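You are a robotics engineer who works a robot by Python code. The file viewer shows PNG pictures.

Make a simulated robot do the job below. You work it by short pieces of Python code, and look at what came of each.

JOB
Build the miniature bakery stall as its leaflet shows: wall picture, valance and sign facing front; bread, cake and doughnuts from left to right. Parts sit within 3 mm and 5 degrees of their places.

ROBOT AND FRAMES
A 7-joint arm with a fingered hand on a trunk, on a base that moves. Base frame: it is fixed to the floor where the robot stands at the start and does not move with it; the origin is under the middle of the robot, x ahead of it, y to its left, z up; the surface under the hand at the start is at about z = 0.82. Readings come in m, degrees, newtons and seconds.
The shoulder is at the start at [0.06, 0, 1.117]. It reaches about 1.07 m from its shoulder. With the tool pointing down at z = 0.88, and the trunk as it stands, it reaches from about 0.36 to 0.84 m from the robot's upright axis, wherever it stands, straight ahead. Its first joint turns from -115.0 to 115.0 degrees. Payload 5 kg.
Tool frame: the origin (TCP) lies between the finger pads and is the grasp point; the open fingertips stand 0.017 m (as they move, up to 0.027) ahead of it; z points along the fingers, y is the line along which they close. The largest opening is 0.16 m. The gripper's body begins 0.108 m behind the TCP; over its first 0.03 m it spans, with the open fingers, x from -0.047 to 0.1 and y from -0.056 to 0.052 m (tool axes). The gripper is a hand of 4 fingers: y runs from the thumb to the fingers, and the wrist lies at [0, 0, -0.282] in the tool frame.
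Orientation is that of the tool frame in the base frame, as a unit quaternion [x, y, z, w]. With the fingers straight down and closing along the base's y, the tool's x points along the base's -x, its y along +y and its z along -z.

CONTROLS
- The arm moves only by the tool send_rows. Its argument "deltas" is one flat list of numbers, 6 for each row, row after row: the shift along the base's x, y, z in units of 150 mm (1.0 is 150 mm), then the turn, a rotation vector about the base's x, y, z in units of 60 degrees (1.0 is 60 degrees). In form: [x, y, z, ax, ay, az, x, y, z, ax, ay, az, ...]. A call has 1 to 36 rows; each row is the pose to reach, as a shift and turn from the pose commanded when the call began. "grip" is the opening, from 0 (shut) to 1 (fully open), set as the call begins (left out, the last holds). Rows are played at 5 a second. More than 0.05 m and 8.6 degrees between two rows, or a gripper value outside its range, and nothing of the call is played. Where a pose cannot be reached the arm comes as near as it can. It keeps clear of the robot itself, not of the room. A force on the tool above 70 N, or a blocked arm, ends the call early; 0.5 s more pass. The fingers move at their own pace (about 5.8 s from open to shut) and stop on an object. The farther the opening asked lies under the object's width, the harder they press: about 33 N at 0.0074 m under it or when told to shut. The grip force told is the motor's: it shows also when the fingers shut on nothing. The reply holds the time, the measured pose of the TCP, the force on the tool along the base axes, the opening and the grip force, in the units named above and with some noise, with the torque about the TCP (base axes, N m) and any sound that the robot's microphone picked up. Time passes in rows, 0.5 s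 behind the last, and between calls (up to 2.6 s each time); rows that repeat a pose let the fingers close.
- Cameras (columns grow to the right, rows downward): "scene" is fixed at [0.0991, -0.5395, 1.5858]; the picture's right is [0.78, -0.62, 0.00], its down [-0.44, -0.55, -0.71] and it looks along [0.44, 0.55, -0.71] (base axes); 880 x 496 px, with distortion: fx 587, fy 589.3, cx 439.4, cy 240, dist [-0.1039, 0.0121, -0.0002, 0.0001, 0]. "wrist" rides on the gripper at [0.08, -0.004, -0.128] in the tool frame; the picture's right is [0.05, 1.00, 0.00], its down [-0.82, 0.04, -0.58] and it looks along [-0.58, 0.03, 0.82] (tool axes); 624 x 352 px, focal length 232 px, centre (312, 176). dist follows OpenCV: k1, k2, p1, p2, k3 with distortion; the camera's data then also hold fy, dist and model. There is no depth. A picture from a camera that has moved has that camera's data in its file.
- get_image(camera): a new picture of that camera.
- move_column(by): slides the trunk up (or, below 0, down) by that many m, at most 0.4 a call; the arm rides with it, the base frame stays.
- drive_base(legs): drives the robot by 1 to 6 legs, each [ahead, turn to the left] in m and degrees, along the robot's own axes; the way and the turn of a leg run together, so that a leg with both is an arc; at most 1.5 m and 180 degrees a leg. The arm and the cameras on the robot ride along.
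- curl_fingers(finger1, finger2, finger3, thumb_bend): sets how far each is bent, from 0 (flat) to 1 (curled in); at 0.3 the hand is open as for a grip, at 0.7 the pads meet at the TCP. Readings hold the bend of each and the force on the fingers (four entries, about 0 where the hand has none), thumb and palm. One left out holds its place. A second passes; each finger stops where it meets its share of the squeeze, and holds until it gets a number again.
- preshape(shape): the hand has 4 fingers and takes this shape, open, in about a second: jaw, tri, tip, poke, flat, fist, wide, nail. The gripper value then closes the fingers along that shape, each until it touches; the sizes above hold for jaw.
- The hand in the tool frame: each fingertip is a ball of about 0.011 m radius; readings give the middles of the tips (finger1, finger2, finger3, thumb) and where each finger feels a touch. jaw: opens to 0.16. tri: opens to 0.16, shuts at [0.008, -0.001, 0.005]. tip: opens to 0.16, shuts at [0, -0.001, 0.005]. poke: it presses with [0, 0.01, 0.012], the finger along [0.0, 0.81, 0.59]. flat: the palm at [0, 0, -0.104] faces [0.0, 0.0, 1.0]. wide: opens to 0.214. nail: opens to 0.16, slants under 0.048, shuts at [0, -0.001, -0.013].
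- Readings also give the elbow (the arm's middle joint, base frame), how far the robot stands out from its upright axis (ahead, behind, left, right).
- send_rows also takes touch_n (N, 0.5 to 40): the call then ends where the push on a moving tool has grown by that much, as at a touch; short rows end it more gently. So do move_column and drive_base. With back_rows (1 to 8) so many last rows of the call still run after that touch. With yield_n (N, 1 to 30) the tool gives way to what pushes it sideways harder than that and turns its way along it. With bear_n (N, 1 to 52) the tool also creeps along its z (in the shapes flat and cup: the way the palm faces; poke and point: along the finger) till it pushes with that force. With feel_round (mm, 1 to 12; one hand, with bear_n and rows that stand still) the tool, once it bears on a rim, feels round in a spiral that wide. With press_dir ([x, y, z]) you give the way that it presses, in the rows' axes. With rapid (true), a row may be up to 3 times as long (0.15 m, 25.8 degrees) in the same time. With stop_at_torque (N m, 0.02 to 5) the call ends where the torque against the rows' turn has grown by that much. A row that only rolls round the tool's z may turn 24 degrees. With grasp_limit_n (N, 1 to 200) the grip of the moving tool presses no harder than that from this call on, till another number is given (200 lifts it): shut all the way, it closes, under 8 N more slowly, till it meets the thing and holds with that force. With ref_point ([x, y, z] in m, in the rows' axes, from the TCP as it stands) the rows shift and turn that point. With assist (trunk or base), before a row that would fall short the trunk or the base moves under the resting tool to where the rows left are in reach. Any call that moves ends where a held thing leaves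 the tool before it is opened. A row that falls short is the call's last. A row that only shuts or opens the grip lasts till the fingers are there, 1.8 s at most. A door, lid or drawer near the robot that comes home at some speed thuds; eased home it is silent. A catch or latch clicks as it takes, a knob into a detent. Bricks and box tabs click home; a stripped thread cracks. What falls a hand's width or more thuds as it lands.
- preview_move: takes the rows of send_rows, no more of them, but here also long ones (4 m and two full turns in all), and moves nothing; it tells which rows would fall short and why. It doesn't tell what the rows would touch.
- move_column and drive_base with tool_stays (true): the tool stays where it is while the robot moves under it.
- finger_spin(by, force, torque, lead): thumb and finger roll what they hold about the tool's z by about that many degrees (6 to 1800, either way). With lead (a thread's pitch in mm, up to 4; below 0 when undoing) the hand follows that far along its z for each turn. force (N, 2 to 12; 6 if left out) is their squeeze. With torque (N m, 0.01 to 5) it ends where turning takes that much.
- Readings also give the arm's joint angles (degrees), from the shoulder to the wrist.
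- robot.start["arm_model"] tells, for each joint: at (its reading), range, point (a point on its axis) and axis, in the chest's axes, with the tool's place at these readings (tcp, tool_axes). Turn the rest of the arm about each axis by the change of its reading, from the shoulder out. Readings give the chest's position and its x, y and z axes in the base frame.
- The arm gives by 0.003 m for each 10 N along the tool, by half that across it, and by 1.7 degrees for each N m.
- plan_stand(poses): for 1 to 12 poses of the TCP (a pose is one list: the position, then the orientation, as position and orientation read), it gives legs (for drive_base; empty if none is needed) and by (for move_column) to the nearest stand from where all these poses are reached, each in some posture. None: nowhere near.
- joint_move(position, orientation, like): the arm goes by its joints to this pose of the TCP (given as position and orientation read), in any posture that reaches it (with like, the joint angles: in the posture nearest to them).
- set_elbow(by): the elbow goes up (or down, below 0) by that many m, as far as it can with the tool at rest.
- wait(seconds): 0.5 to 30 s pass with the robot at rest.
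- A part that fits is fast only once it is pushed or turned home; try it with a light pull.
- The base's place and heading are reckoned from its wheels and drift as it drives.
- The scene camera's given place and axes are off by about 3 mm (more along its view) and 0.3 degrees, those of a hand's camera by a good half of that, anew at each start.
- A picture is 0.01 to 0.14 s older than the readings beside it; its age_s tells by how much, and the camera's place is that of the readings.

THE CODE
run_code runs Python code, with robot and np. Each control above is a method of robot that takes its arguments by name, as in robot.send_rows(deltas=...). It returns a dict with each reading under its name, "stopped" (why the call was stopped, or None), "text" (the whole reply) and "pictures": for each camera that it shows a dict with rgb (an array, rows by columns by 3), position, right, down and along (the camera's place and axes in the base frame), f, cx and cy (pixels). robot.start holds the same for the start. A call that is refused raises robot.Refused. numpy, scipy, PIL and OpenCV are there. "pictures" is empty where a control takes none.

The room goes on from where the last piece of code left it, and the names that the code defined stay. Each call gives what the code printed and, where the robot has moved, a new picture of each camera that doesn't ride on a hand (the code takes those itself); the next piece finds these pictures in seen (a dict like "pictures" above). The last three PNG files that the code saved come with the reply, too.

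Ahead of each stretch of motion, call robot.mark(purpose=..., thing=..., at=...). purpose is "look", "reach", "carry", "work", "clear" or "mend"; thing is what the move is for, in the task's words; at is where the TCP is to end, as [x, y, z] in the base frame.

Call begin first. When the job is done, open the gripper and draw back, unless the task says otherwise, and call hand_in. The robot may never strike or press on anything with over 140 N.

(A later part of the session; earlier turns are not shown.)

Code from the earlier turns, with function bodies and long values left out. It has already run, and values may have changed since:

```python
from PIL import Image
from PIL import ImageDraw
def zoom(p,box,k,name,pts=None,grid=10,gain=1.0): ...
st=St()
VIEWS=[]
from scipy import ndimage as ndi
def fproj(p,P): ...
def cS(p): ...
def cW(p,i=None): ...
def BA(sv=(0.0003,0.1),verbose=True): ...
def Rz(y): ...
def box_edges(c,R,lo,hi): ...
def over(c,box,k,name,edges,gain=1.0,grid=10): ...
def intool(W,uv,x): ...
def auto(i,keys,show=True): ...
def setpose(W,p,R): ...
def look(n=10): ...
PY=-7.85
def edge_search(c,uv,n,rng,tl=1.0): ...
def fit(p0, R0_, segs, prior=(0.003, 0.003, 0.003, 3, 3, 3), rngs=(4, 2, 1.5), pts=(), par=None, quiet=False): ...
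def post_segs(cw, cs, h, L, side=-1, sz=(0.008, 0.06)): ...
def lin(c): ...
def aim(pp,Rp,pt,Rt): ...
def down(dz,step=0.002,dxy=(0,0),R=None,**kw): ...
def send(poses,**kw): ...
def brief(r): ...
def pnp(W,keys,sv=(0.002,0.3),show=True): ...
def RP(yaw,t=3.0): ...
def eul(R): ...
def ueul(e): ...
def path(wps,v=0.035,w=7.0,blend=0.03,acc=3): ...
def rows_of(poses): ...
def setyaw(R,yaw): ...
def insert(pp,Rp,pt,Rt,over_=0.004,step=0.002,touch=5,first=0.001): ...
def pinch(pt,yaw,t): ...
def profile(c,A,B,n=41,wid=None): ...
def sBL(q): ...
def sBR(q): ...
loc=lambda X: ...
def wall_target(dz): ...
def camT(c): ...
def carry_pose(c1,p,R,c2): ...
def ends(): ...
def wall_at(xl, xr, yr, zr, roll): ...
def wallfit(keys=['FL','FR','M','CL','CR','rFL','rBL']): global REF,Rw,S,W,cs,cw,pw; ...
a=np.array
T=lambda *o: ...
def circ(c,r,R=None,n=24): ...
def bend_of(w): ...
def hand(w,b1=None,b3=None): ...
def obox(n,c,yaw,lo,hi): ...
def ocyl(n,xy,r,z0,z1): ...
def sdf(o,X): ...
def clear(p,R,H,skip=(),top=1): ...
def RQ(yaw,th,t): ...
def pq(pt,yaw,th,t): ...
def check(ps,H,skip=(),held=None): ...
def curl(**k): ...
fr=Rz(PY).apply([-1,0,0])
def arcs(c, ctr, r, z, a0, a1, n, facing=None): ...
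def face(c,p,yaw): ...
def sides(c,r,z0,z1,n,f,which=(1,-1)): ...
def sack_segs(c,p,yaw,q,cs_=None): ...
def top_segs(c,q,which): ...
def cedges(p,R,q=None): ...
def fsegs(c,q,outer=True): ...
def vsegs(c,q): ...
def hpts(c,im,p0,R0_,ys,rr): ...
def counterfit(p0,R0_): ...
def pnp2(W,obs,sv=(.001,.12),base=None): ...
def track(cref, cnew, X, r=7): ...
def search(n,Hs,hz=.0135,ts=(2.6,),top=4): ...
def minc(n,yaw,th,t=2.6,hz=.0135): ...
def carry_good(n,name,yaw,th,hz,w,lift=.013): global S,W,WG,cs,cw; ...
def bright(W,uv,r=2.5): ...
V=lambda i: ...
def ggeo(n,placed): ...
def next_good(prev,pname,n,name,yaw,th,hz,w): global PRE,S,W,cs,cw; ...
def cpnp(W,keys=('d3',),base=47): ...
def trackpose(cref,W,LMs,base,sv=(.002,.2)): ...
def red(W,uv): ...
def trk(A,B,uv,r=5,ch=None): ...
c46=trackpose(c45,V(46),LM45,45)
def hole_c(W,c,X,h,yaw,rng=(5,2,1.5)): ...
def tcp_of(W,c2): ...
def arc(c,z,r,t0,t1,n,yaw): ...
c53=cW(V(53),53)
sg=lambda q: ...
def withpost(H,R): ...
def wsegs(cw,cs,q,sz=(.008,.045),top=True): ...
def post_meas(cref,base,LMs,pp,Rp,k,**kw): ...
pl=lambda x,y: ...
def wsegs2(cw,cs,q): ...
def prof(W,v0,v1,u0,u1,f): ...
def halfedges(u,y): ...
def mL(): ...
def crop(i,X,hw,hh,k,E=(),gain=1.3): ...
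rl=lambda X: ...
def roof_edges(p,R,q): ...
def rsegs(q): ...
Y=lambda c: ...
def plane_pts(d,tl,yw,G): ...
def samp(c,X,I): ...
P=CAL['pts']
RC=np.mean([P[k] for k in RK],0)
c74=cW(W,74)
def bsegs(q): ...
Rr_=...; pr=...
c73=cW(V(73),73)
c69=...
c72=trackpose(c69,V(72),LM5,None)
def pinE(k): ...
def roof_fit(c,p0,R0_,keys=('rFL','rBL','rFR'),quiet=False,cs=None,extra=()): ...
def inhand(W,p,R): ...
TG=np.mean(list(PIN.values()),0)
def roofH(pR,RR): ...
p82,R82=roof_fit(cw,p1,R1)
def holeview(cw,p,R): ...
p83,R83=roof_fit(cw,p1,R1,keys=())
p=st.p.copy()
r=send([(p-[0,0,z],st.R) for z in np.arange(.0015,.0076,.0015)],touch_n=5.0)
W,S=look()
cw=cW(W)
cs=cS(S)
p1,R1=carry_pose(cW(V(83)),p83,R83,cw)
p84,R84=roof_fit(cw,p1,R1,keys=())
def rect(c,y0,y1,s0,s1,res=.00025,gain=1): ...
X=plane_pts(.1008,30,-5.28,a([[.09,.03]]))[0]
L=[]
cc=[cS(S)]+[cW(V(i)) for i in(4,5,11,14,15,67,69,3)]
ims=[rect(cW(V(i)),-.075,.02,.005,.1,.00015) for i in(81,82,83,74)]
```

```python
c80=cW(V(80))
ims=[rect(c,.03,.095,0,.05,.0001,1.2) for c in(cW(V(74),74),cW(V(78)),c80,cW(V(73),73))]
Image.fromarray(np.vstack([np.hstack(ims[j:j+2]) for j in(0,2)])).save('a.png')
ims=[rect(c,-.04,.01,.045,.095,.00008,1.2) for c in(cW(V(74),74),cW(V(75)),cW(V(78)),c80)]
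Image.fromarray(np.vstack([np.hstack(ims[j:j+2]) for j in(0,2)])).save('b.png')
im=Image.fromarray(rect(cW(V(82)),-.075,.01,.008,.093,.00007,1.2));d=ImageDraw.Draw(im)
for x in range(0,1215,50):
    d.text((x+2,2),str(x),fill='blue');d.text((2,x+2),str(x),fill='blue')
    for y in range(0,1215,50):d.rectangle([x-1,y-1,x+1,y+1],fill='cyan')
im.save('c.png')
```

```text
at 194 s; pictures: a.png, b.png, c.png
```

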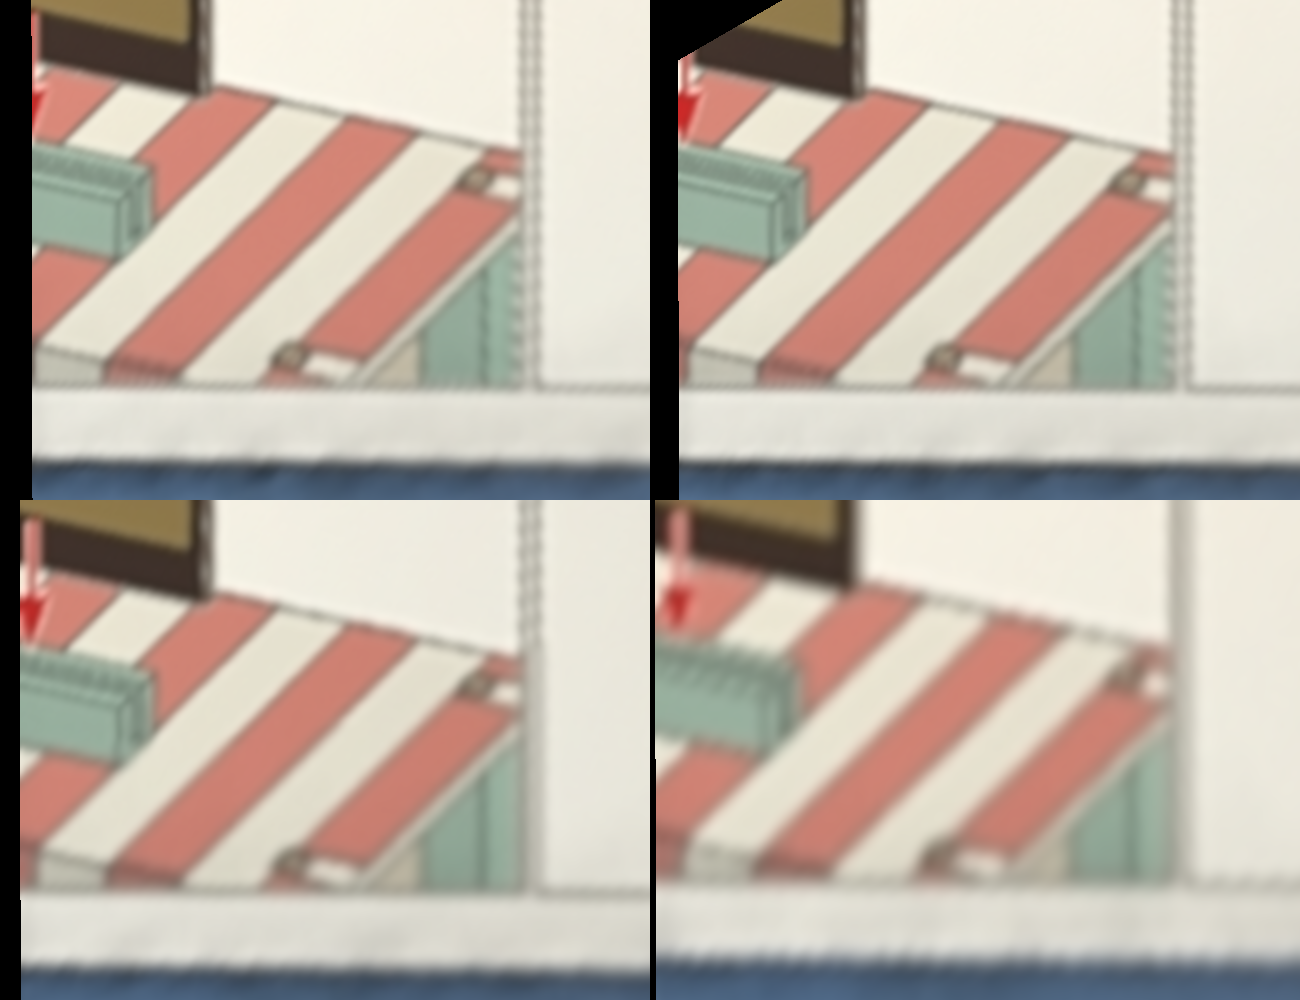

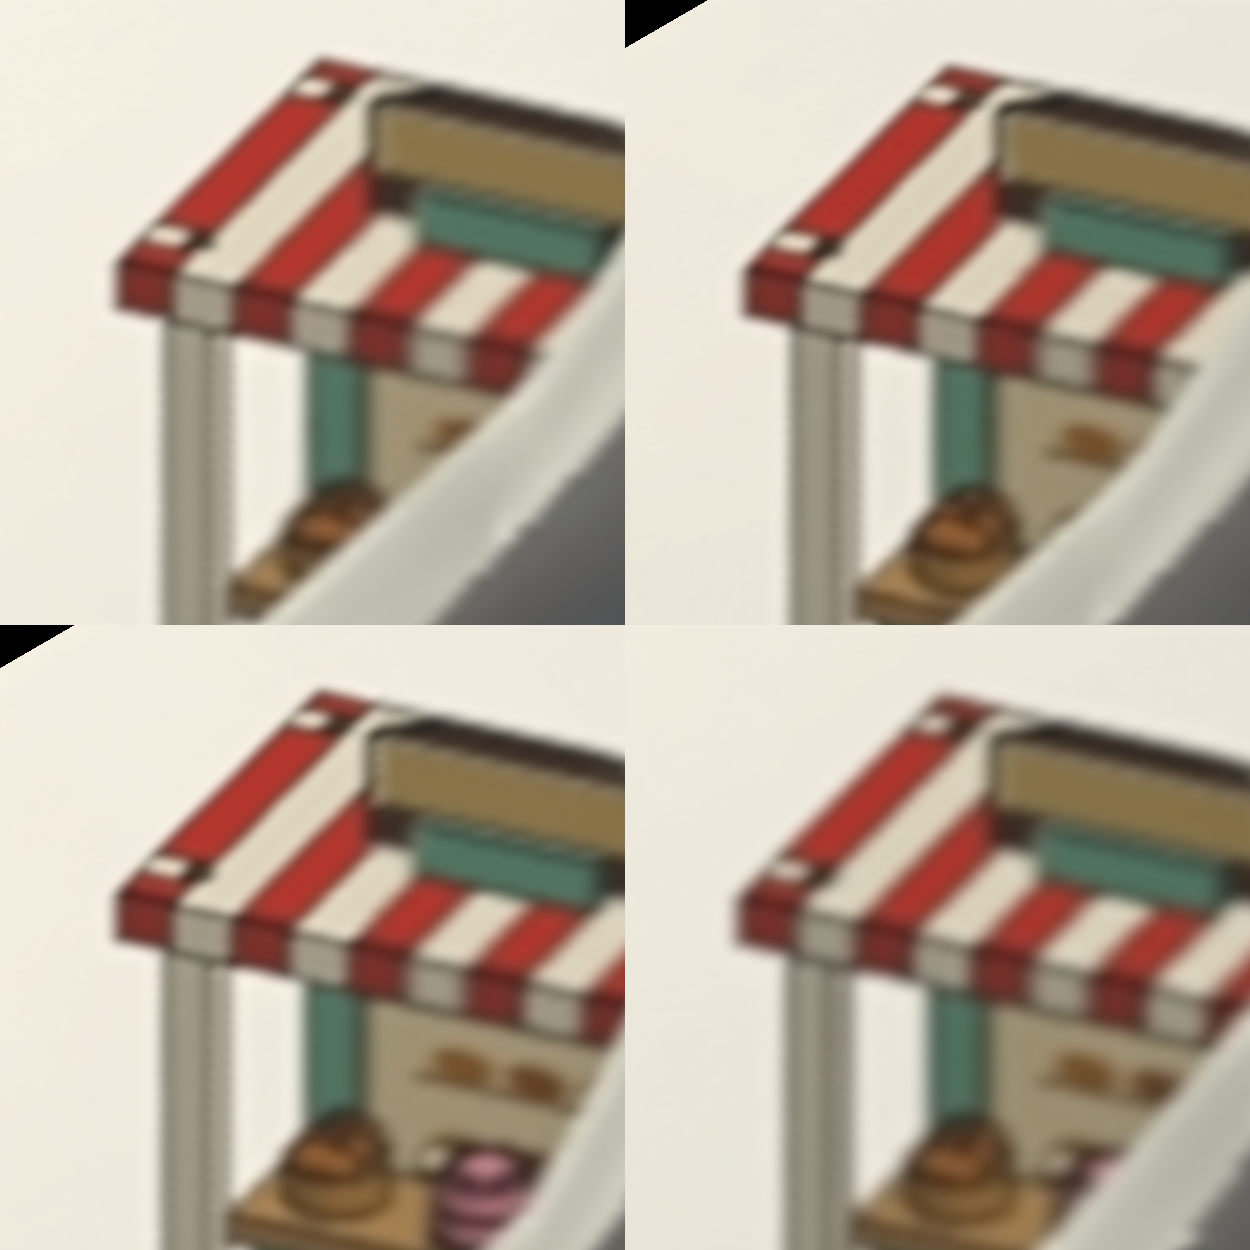

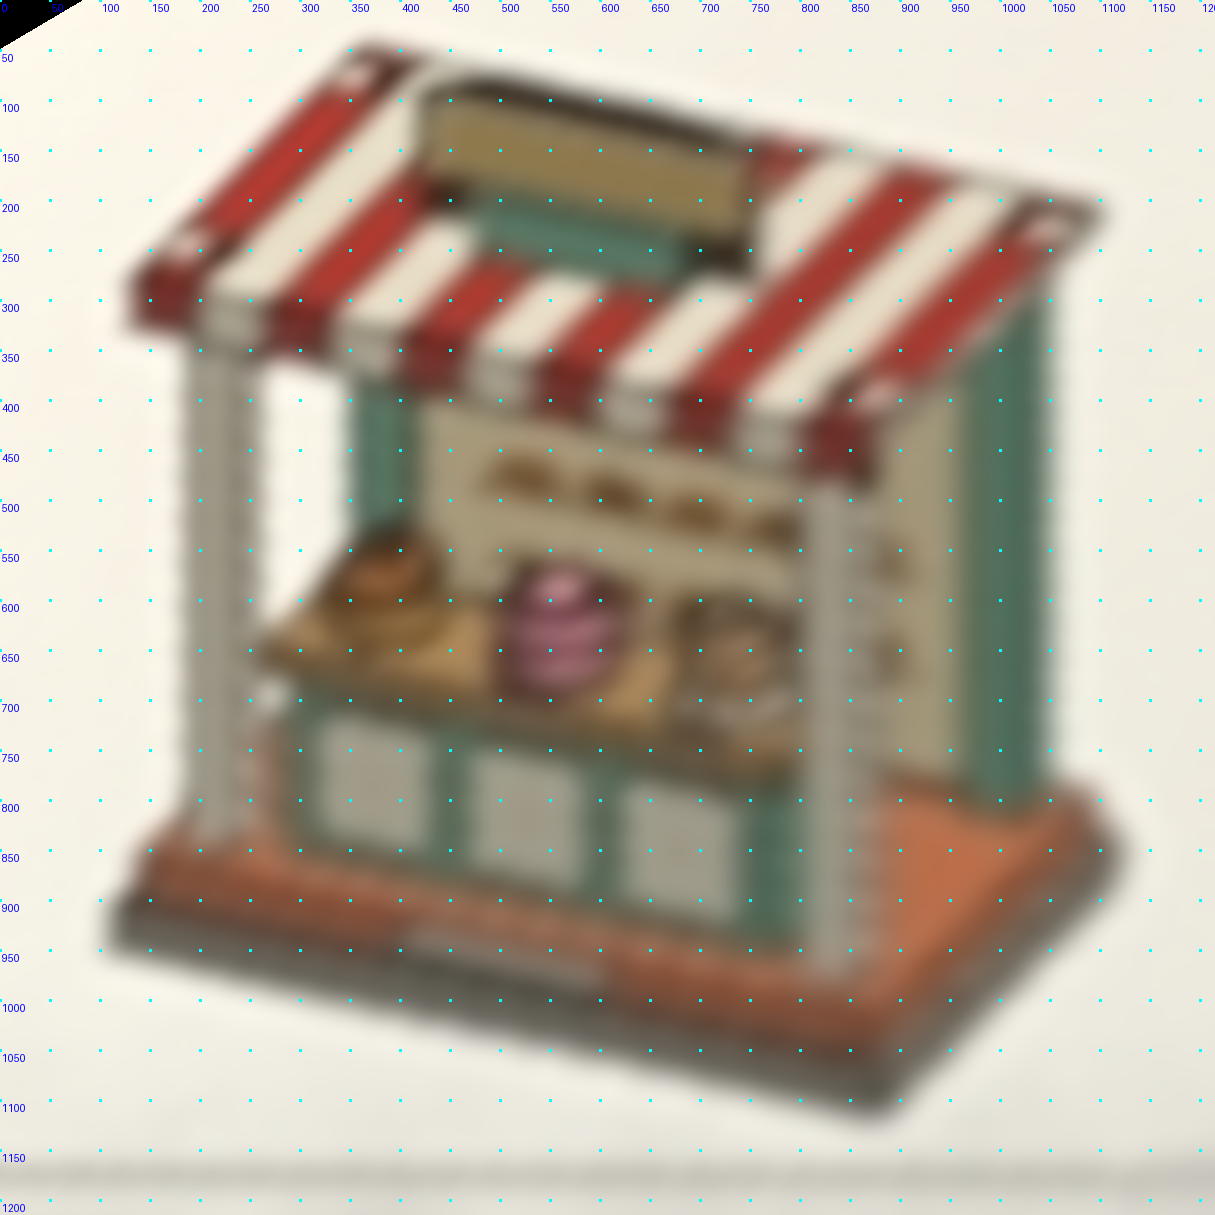

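```python
S74,S82,S83,S84=[cS(VIEWS[i][1]) for i in(74,82,83,84)]
rows=[]
for b in((439,235,461,263),(487,214,509,242),(391,179,413,207)):
    rows.append(np.hstack([zoom(s,b,15,None,gain=1.0,grid=5) for s in(S74,S82,S83,S84)]))
Image.fromarray(np.vstack(rows)).save('a.png')
Image.fromarray(np.hstack([zoom(V(i),(256,205,278,226),18,None,gain=1.2,grid=5) for i in(81,82,83,84)])).save('b.png')
# roof by the scene camera alone, height free, xy from the pins
for s,(p,R) in((cS(VIEWS[73][1]),(pr,Rr_)),(S82,(p82,R82)),(S83,(np.r_[TG[:2],.9834],Rz(PY))),(S84,(np.r_[TG[:2],.9834],Rz(PY)))):
    sg=[(s,(-.05,-.086+.172/11*j,0),(.05,-.086+.172/11*j,0),14) for j in(2,3)]+[(s,(-.03,-.086+.172/11,0),(.03,-.086+.172/11,0),14),(s,(-.03,-.086,0),(.03,-.086,0),14),(s,(.058,-.083,0),(.058,-.03,0),12)]
    fit(p,R,sg,prior=(.001,1e-5,.005,.05,.5,.2),rngs=(1.5,1.2))
im=Image.fromarray(rect(cW(V(78)),.04,.058,.024,.038,.00002,1.2));d=ImageDraw.Draw(im)
for x in range(0,900,50):
    d.text((x+2,2),str(x),fill='blue');d.text((2,x+2),str(x),fill='blue')
    for y in range(0,700,50):d.rectangle([x-1,y-1,x+1,y+1],fill='cyan')
im.save('c.png')
```

```text
fit p [ 0.6688 -0.0421  0.841 ] +- [0.38 0.01 0.19] rot xyz [-0.03 -0.07 -5.21] +- [0.05 0.35 0.18] par []
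 res [(14, 0.02, 0.04), (14, -0.01, 0.05), (14, 0.01, 0.05), 0, (12, 0.02, 0.19)]
fit p [ 0.5261 -0.0302  0.994 ] +- [0.29 0.01 0.14] rot xyz [-0.11 -0.42 -7.82] +- [0.05 0.27 0.18] par []
 res [(14, -0.05, 0.07), (14, 0.05, 0.04), (14, 0.01, 0.05), (14, 0.01, 0.04), (12, 0.04, 0.23)]
fit p [ 0.5258 -0.0301  0.9832] +- [0.28 0.01 0.14] rot xyz [-0.01  0.05 -7.78] +- [0.05 0.28 0.19] par []
 res [(14, -0.06, 0.07), (14, -0.02, 0.05), (14, 0.03, 0.06), (14, 0.06, 0.06), (12, 0.02, 0.17)]
fit p [ 0.5292 -0.0301  0.9828] +- [0.68 0.01 0.17] rot xyz [-0.01  0.21 -7.86] +- [0.05 0.28 0.19] par []
 res [(14, -0.04, 0.06), (14, -0.02, 0.04), (14, 0.01, 0.05), (14, 0.05, 0.06), (2, -0.09, 0.38)]
at 194 s; pictures: a.png, b.png, c.png
```

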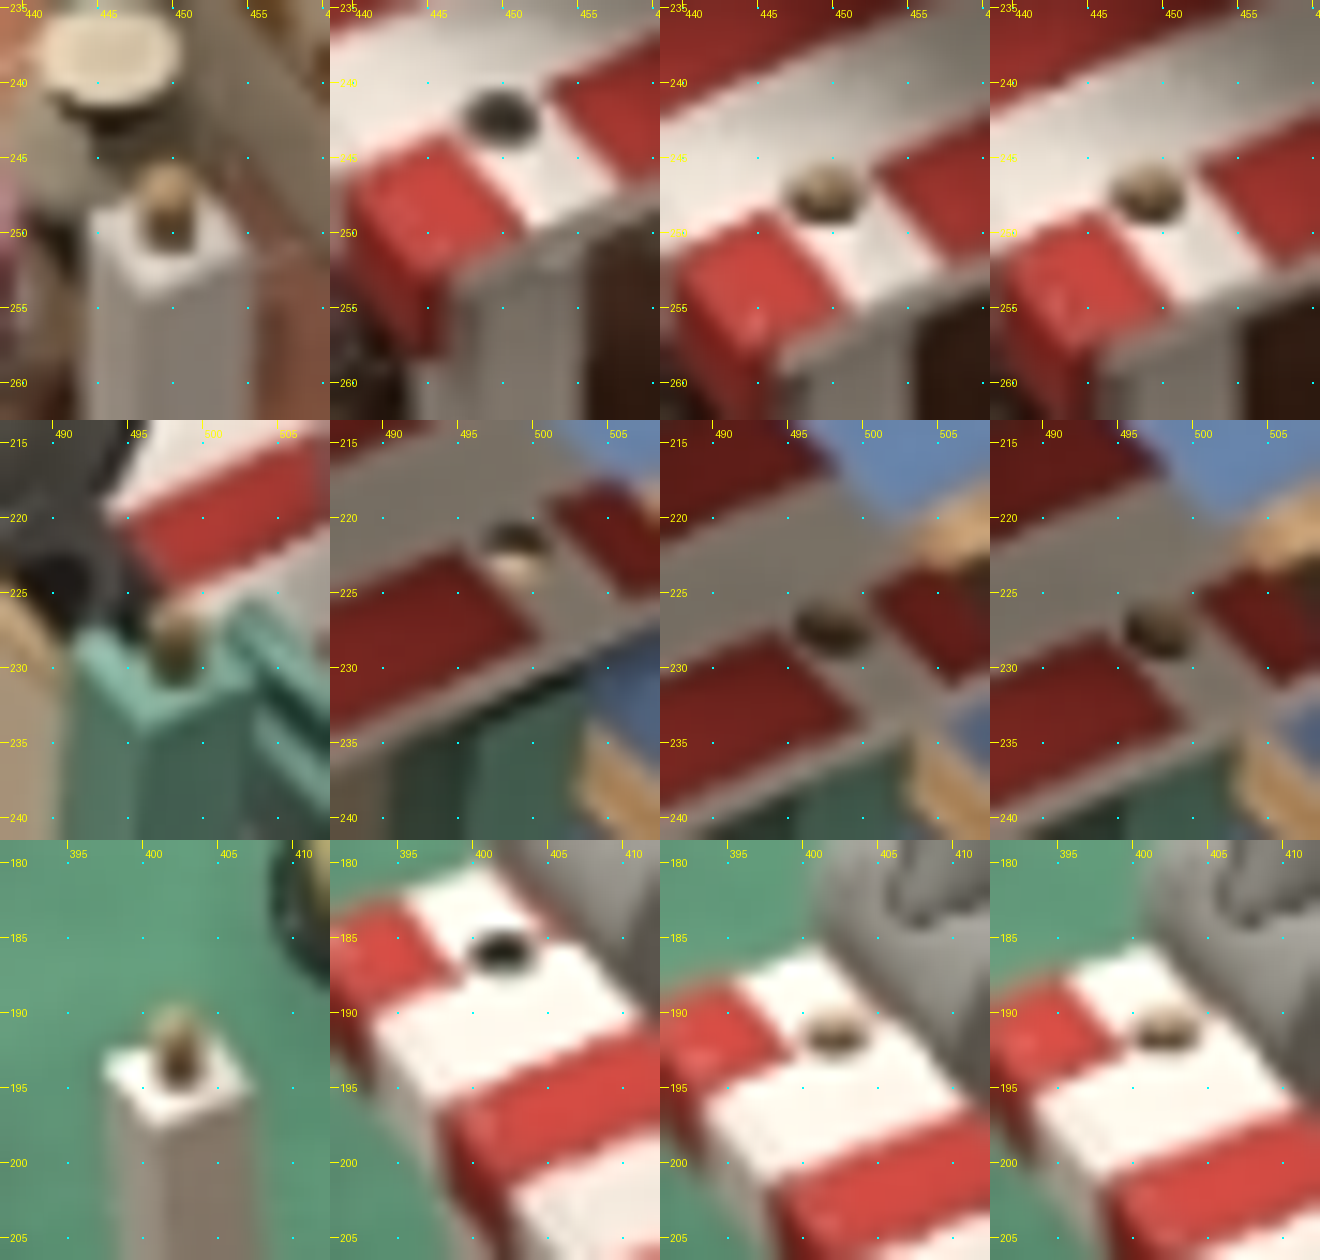

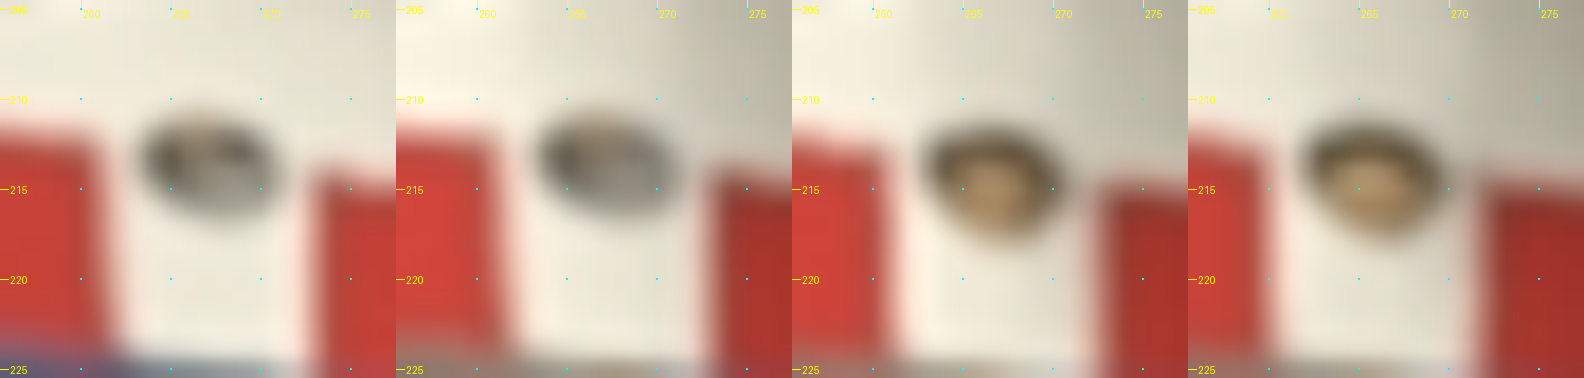

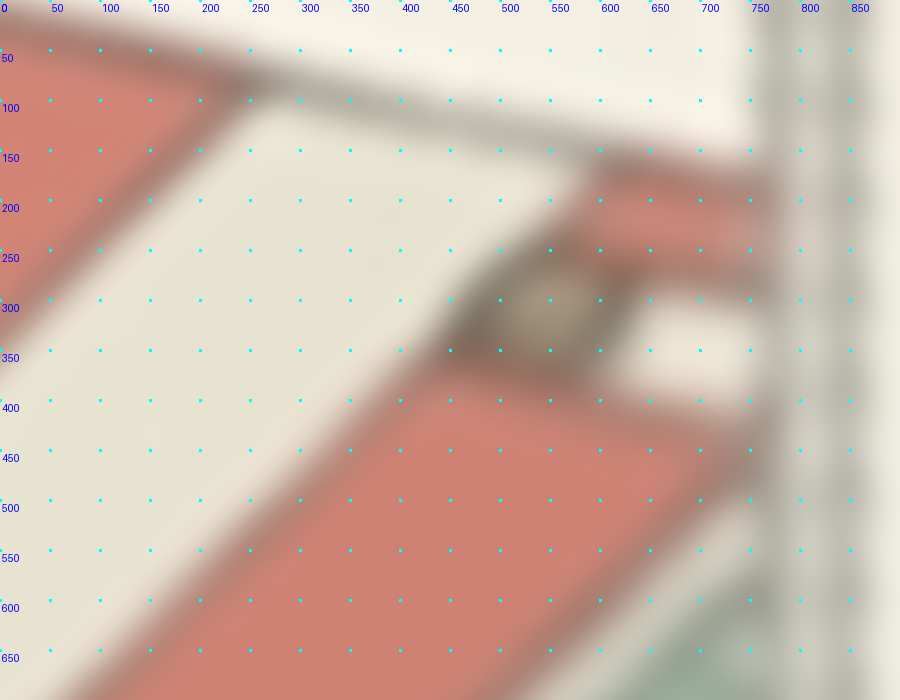

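```python
SG=a([.62,-.28,.845]);cs=cS(VIEWS[84][1])
zoom(cs,(565,300,625,362),16,'a.png',gain=1.4,grid=5)
c46b=c46
cams={'72':c72,'69':c69,'46':c46,'53':c53,'73':c73,'74':c74}
def crop2(c,X,hw,hh,k,E=(),gain=1.5):
    u=np.round(fproj(c,X)[0]).astype(int);return over(c,(u[0]-hw,u[1]-hh,u[0]+hw,u[1]+hh),k,None,E,gain=gain)
Image.fromarray(np.vstack([np.hstack([crop2(c,SG,55,35,7) for c in r_]) for r_ in((c72,c69),(c73,c74),(cW(V(32),32),cW(V(39),39)))])).save('b.png')
zoom(c46,(0,120,145,220),9,'c.png',gain=1.5)
```

```text
at 194 s; pictures: a.png, b.png, c.png
```

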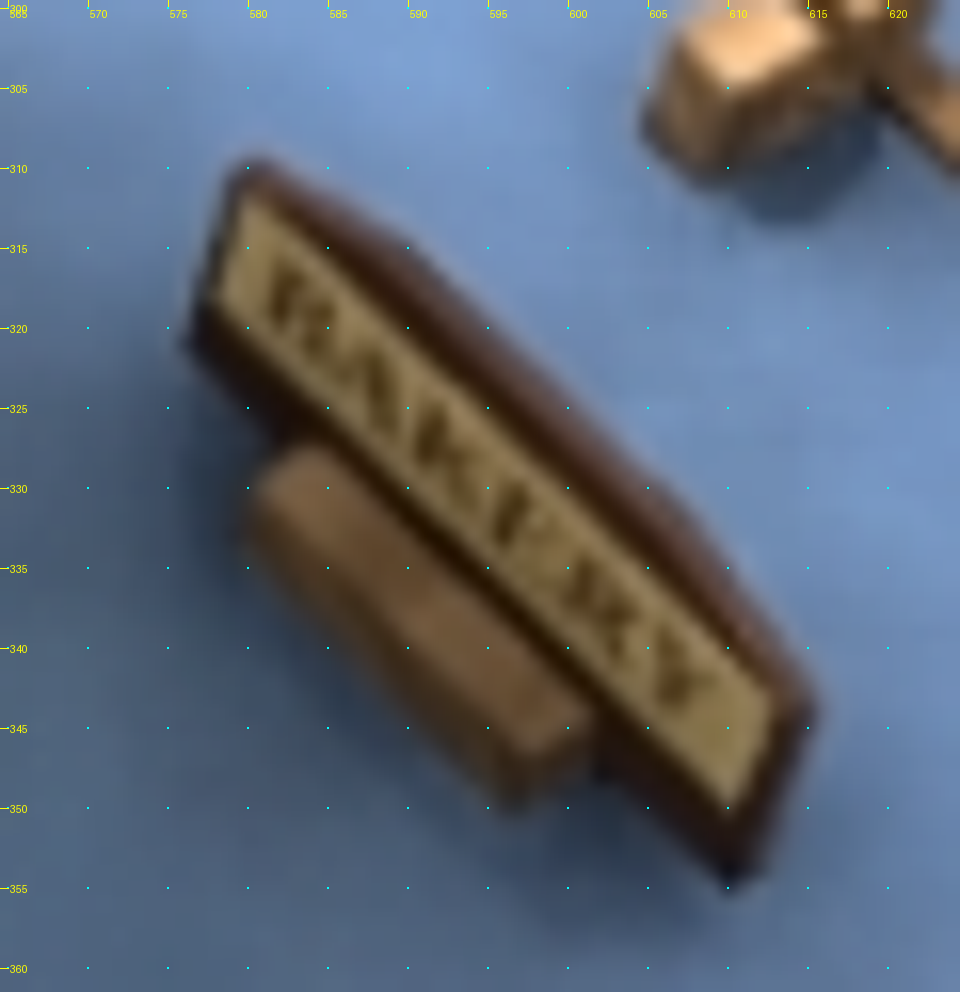

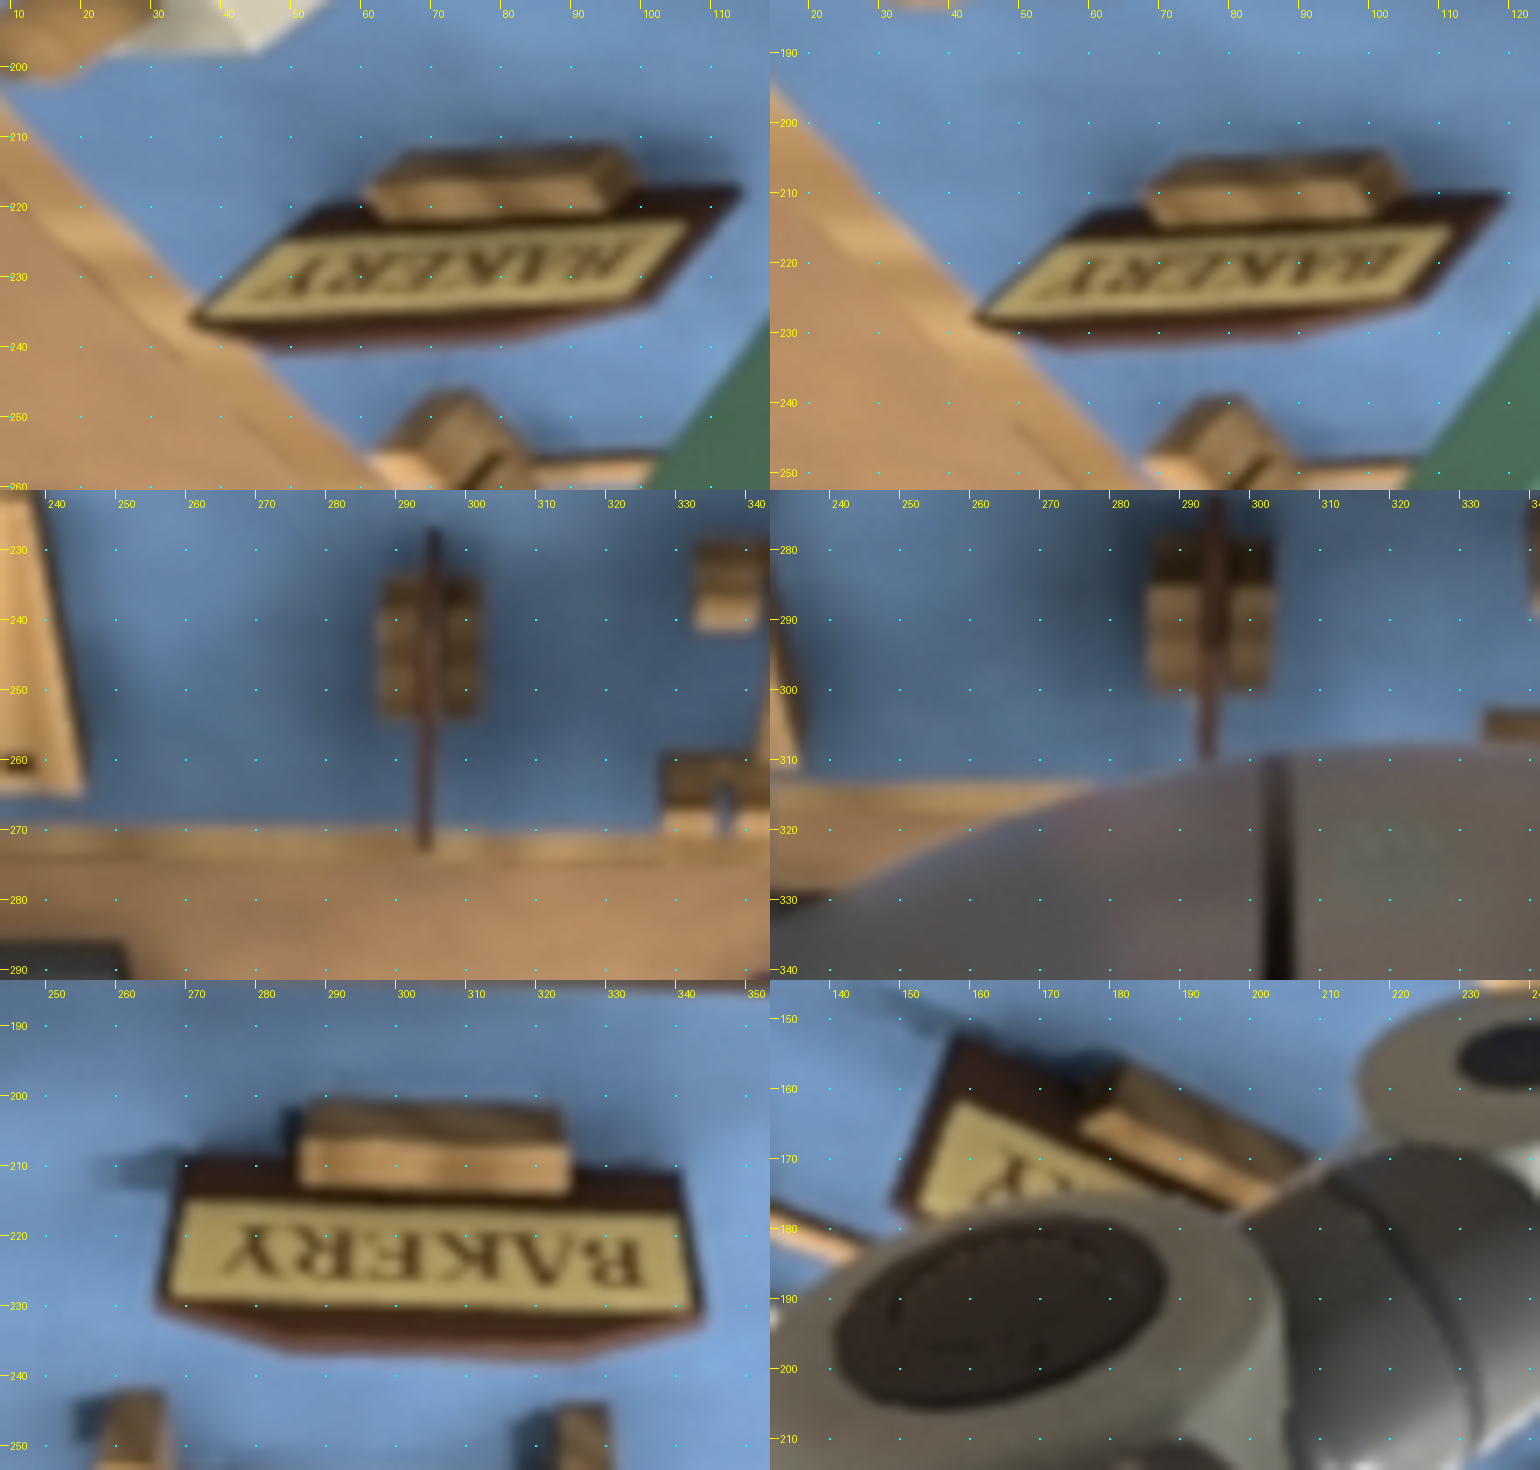

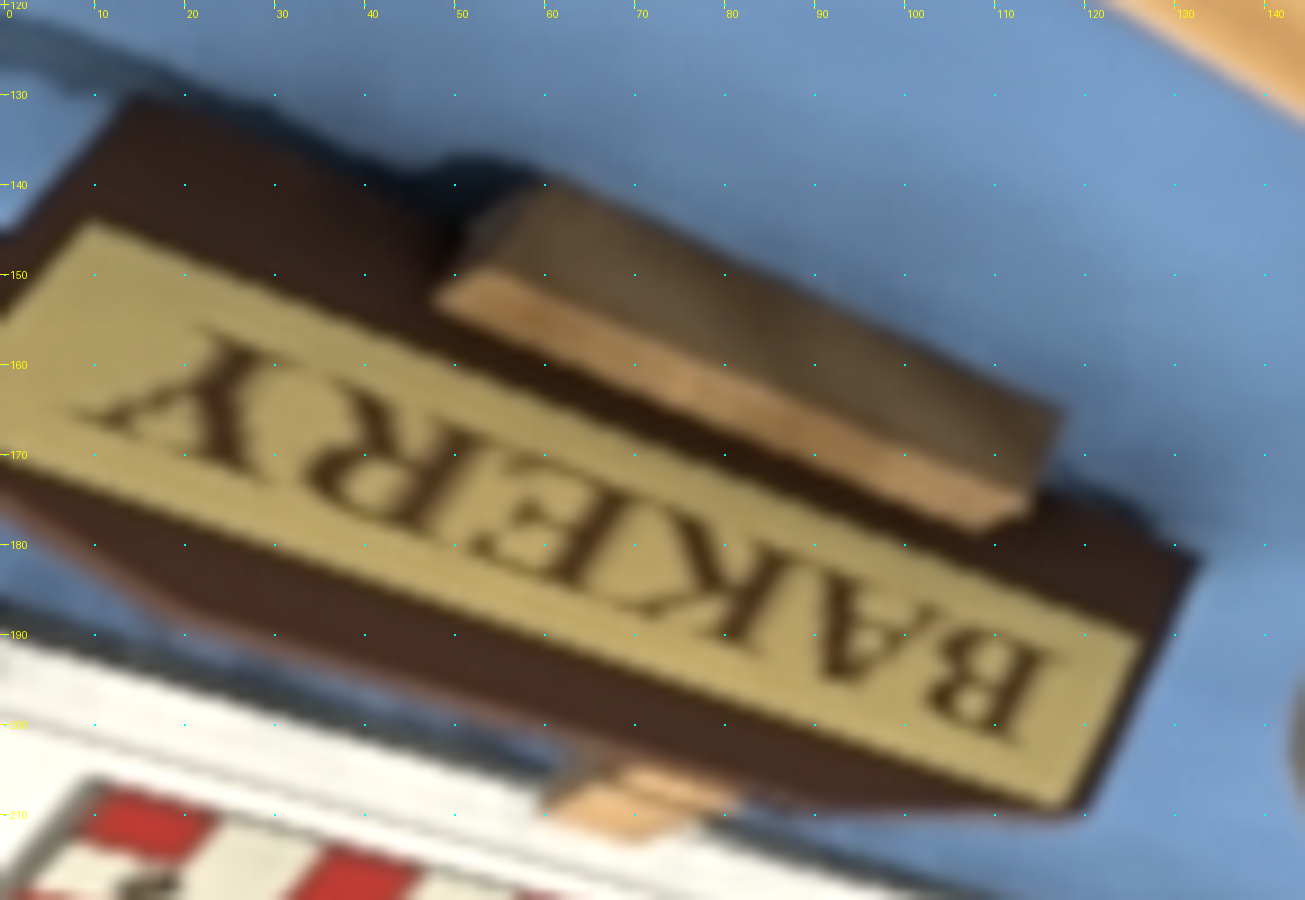

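```python
c32=cW(V(32),32);c45=cW(V(45),45);c46=trackpose(c45,V(46),[P['t3'],P['dm'],P['hL'],P['hR'],P['FR']],45)
o={'bl':[(c32,(341,210.8)),(c46,(133,181.3)),(cs,(575.5,321.3))],'br':[(c32,(269,208.4)),(c46,(14.5,129)),(cs,(610,355.6))],
   'pbl':[(c32,(340.6,217.3)),(c46,(126.4,190.4)),(cs,(577.7,318.3))],'pbr':[(c32,(270,215)),(c46,(9.5,144)),(cs,(610.2,350.8))],'ptl':[(c32,(343.2,231)),(c46,(117.7,209.6)),(cs,(579.6,311.3))],
   'tr':[(c32,(285,236.5)),(c46,(20,188)),(cs,(606,332))],'tl':[(c32,(326,237.3)),(c46,(90,209.3)),(cs,(589.5,315.3))],'hold':[(c32,(325,207.3)),(c46,(114,175.7)),(cs,(580.3,330))]}
X={k:T(*v) for k,v in o.items()};SG=(X['bl'][0]+X['br'][0])/2-fr*.0018
for k,(x,e) in X.items():print(k,x,np.round(Rz(-5.2).inv().apply(x-SG)*1e3,1),np.round(np.linalg.norm(e,axis=1),1))
def sign_edges(p,R,q):
    t,l,h1,h2,l2=q[:5];O=[(-l,0),(l,0),(l,h1),(l2,h2),(-l2,h2),(-l,h1)];E=[]
    for s in(-t,t):E+=[(p+R.apply([s,*O[i-1]]),p+R.apply([s,*O[i]])) for i in range(6)]
    return E+[(p+R.apply([-t,*v]),p+R.apply([t,*v])) for v in O]
def ssegs(q):
    t,l,h1,h2,l2=q;o=[]
    o+=[(c32,(-t,-l*.95,0),(-t,-l*.7,0),5),(c32,(-t,l*.95,0),(-t,l*.6,0),6),(c32,(0,-l,.003),(0,-l,h1*.9),8),(c32,(0,l,.003),(0,l,h1*.9),8),(c32,(t,-l2*.9,h2),(t,l2*.9,h2),12),(c32,(t,l2,h2),(t,l,h1),8),(c32,(t,-l2,h2),(t,-l,h1),8)]
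    o+=[(cs,(-t,-l*.95,0),(-t,-l*.7,0),4),(cs,(-t,l*.95,0),(-t,l*.7,0),4),(cs,(t,-l,.003),(t,-l,h1*.9),6),(cs,(-t,l,.003),(-t,l,h1*.9),6),(cs,(t,-l2*.9,h2),(t,l2*.9,h2),12)]
    o+=[(c46,(-t,l,.003),(-t,l,h1*.9),8),(c46,(t,-l2*.9,h2),(t,0,h2),8)]
    for s in(-t,t):o+=[(c73,(s,.01,h2),(s,-l2,h2),8),(c74,(s,l*.9,h1),(s,l2*1.2,h2),4)]
    return o
pS,RS=fit(SG,Rz(-5.2),ssegs,prior=(.003,.003,.003,1,2,2),par=[(.0018,.0004),(.04,.002),(.030,.003),(.036,.003),(.02,.002)],rngs=(1.5,1.2,1.2));QS=fit.par.copy()
E=sign_edges(pS,RS,QS)
Image.fromarray(np.vstack([np.hstack([crop2(c,pS+[0,0,.015],55,35,7,E) for c in r_]) for r_ in((cs,c69),(c73,c74),(c32,c46))])).save('b.png')
```

```text
pnp [-0.12  0.11  0.06] [-0.06  0.07  0.02] res [0.02 0.03 0.03 0.01 0.03]
tcp-cmd [-1.01  0.09 -0.06]
bl [ 0.6314 -0.2346  0.8234] [-1.8 39.7  0.2] [0.5 0.3 0.3]
br [ 0.6243 -0.3136  0.823 ] [ -1.8 -39.6  -0.2] [0.5 0.5 0.3]
pbl [ 0.6313 -0.2365  0.8338] [-1.8 37.8 10.6] [0.3 0.  0.2]
pbr [ 0.6235 -0.311   0.8343] [ -2.7 -37.1  11.1] [0.3 1.1 0.4]
ptl [ 0.6307 -0.2365  0.853 ] [-2.3 37.8 29.8] [0.7 0.  0.4]
tr [ 0.6272 -0.2933  0.8599] [ -0.6 -19.1  36.7] [0.9 1.  0.4]
tl [ 0.633  -0.2538  0.8583] [ 1.6 20.8 35.1] [0.4 0.8 0.5]
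hold [ 0.6195 -0.253   0.8302] [-12.   20.3   7.1] [0.1 0.8 0.5]
fit p [ 0.6298 -0.2741  0.823 ] +- [0.36 0.08 0.43] rot xyz [ 0.04 -0.   -5.46] +- [0.27 0.6  0.22] par [0.002  0.0401 0.0291 0.0362 0.0201]
 res [(5, 0.17, 0.25), (6, 0.07, 0.2), (8, -0.03, 0.06), (8, 0.17, 0.08), (12, -0.14, 0.14), (8, 0.07, 0.06), (8, 0.06, 0.03), (4, -0.06, 0.03), (4, 0.01, 0.03), (6, 0.12, 0.04), (6, -0.08, 0.09), (12, 0.05, 0.09), (8, -0.07, 0.05), (2, 0.99, 0.17), (8, -0.07, 0.02), (4, -0.0, 0.16), (8, 0.1, 0.07), (3, -0.25, 0.23)]
at 194 s; pictures: b.png
```

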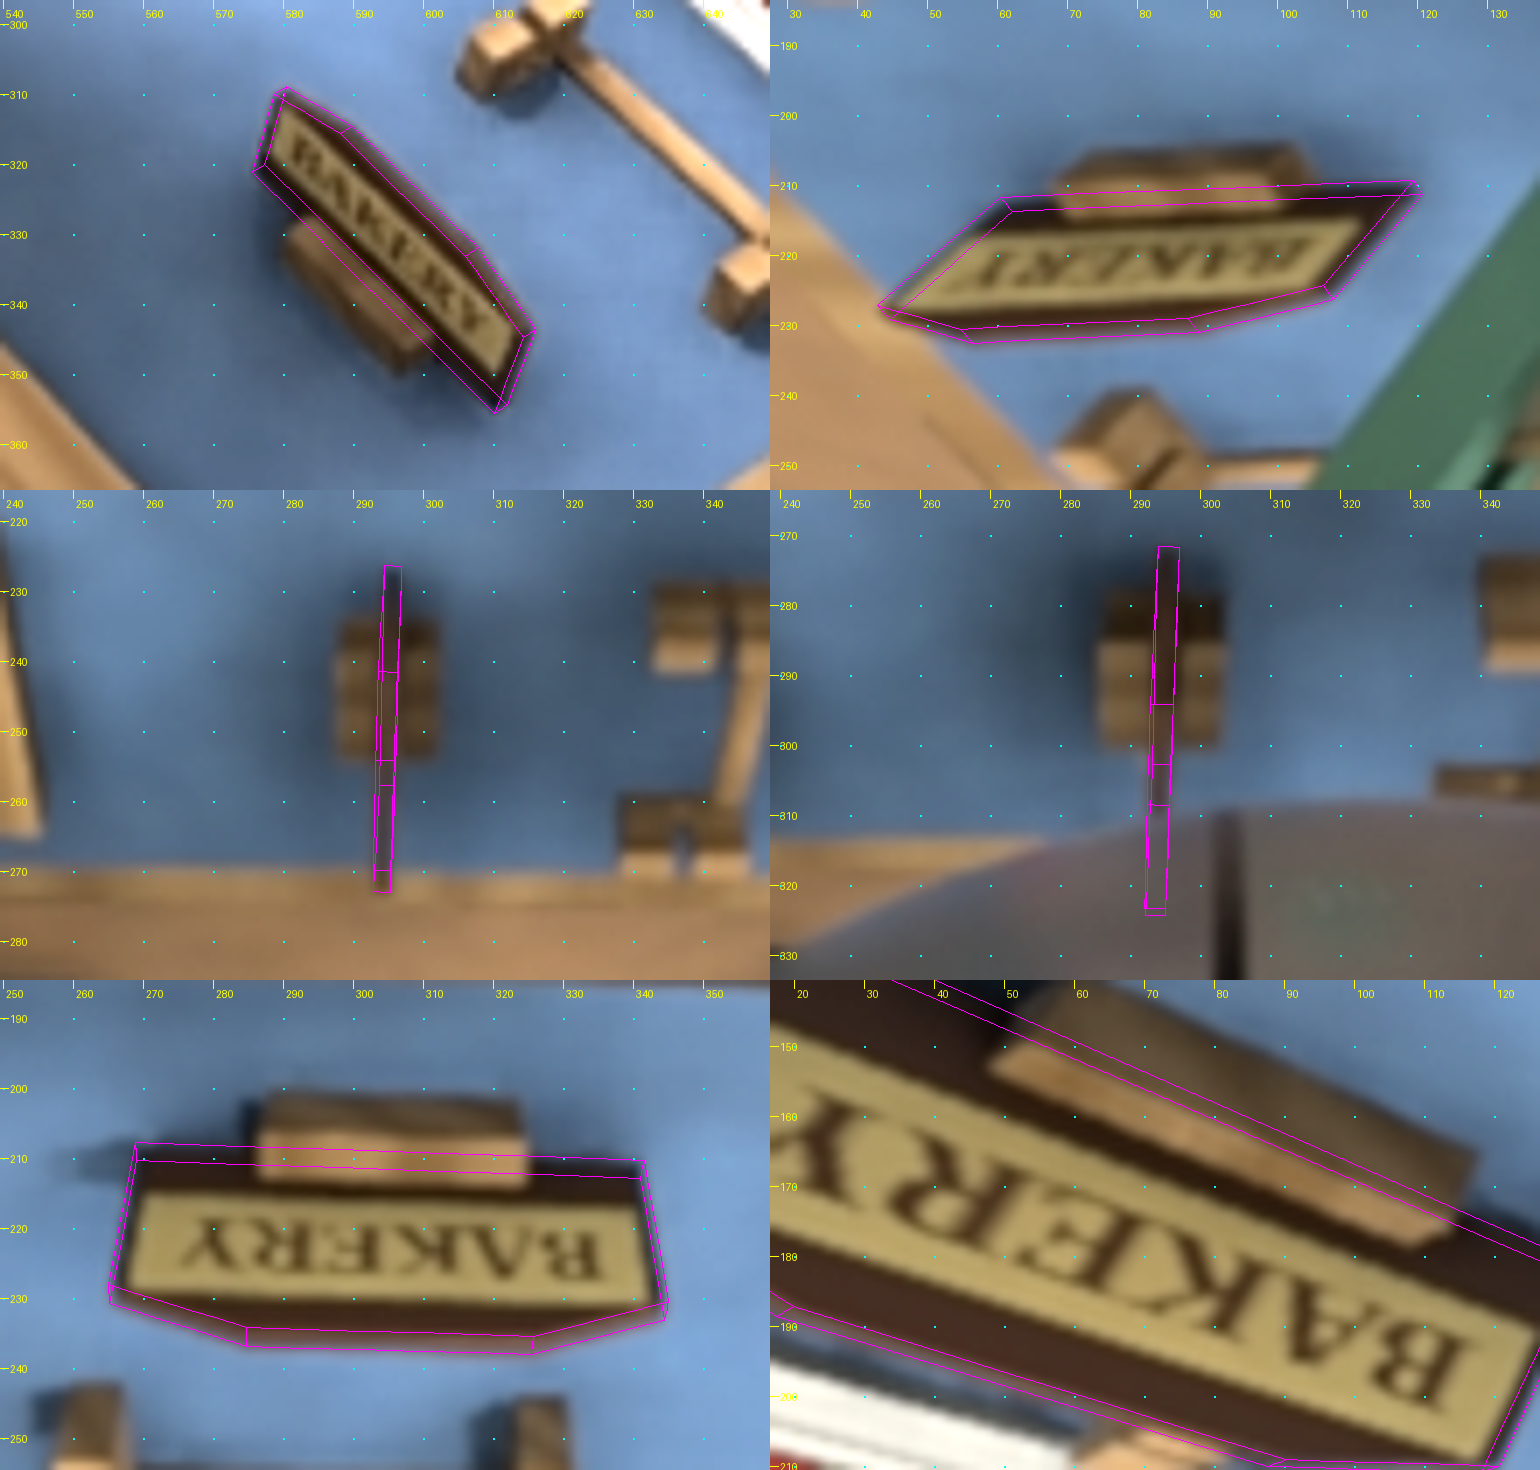

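```python
robot.mark(purpose='clear',thing='roof',at=list(st.p+[0,0,.04]))
r=send([(st.p+[.0006,0,.0012],st.R)])
r=curl(finger1=.66,finger2=.66,finger3=.66,thumb_bend=.63)
W,S=look();zoom(S,(370,150,530,330),6,'c.png',gain=1.2);zoom(W,(200,0,470,250),4,'a.png',gain=1.1)
for uv in((402,191),(449,247),(498,227),(445,258)):print(trk(VIEWS[83][1],S,a(uv),5))
```

```text
t 194.8 stop None cmd [ 0.5229 -0.0279  1.004 ] pos [0.5228, -0.0268, 1.0033] zyx [-95.1   4.8   0.7] F [0.9, -0.2, -0.5] T [-0.01, 0.01, 0.0] w 0.0297 [1.2, 2.3, 1.3, 0.0, 3.4, 0.0]
   > touch: [[0.022, 0.005, 0.0051], [0.0013, 0.0041, 0.0075], [-0.0255, 0.0021, 0.0056], [-0.0005, -0.0132, 0.0067]]
t 196.1 stop None cmd [ 0.5229 -0.0279  1.004 ] pos [0.5226, -0.0287, 1.0037] zyx [-95.3   4.8   0.7] F [0.4, -0.3, 2.2] T [-0.04, -0.04, -0.02] w 0.0397 [0.0, 1.6, 0.0, 0.0, 0.0, 0.1]
   > mean force: [0.01, 0.01, -0.09]
   > touch: [-, [-0.0014, 0.0161, 0.0198], -, -]
[0.66, 0.66, 0.66, 0.64] [[0.0295, 0.0191, 0.0062], [0.0005, 0.0177, 0.0076], [-0.0304, 0.018, 0.0061], [-0.0002, -0.0273, 0.0051]]
view 85 rep-cmd [ 1.9 -0.6 -0.6]
(array([-0.01, -0.18]), 0.21)
(array([-0.97,  0.1 ]), 0.18)
(array([-0.61,  0.56]), 0.22)
(array([-1.05,  0.16]), 0.24)
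at 196 s; pictures: scene, c.png, a.png
```

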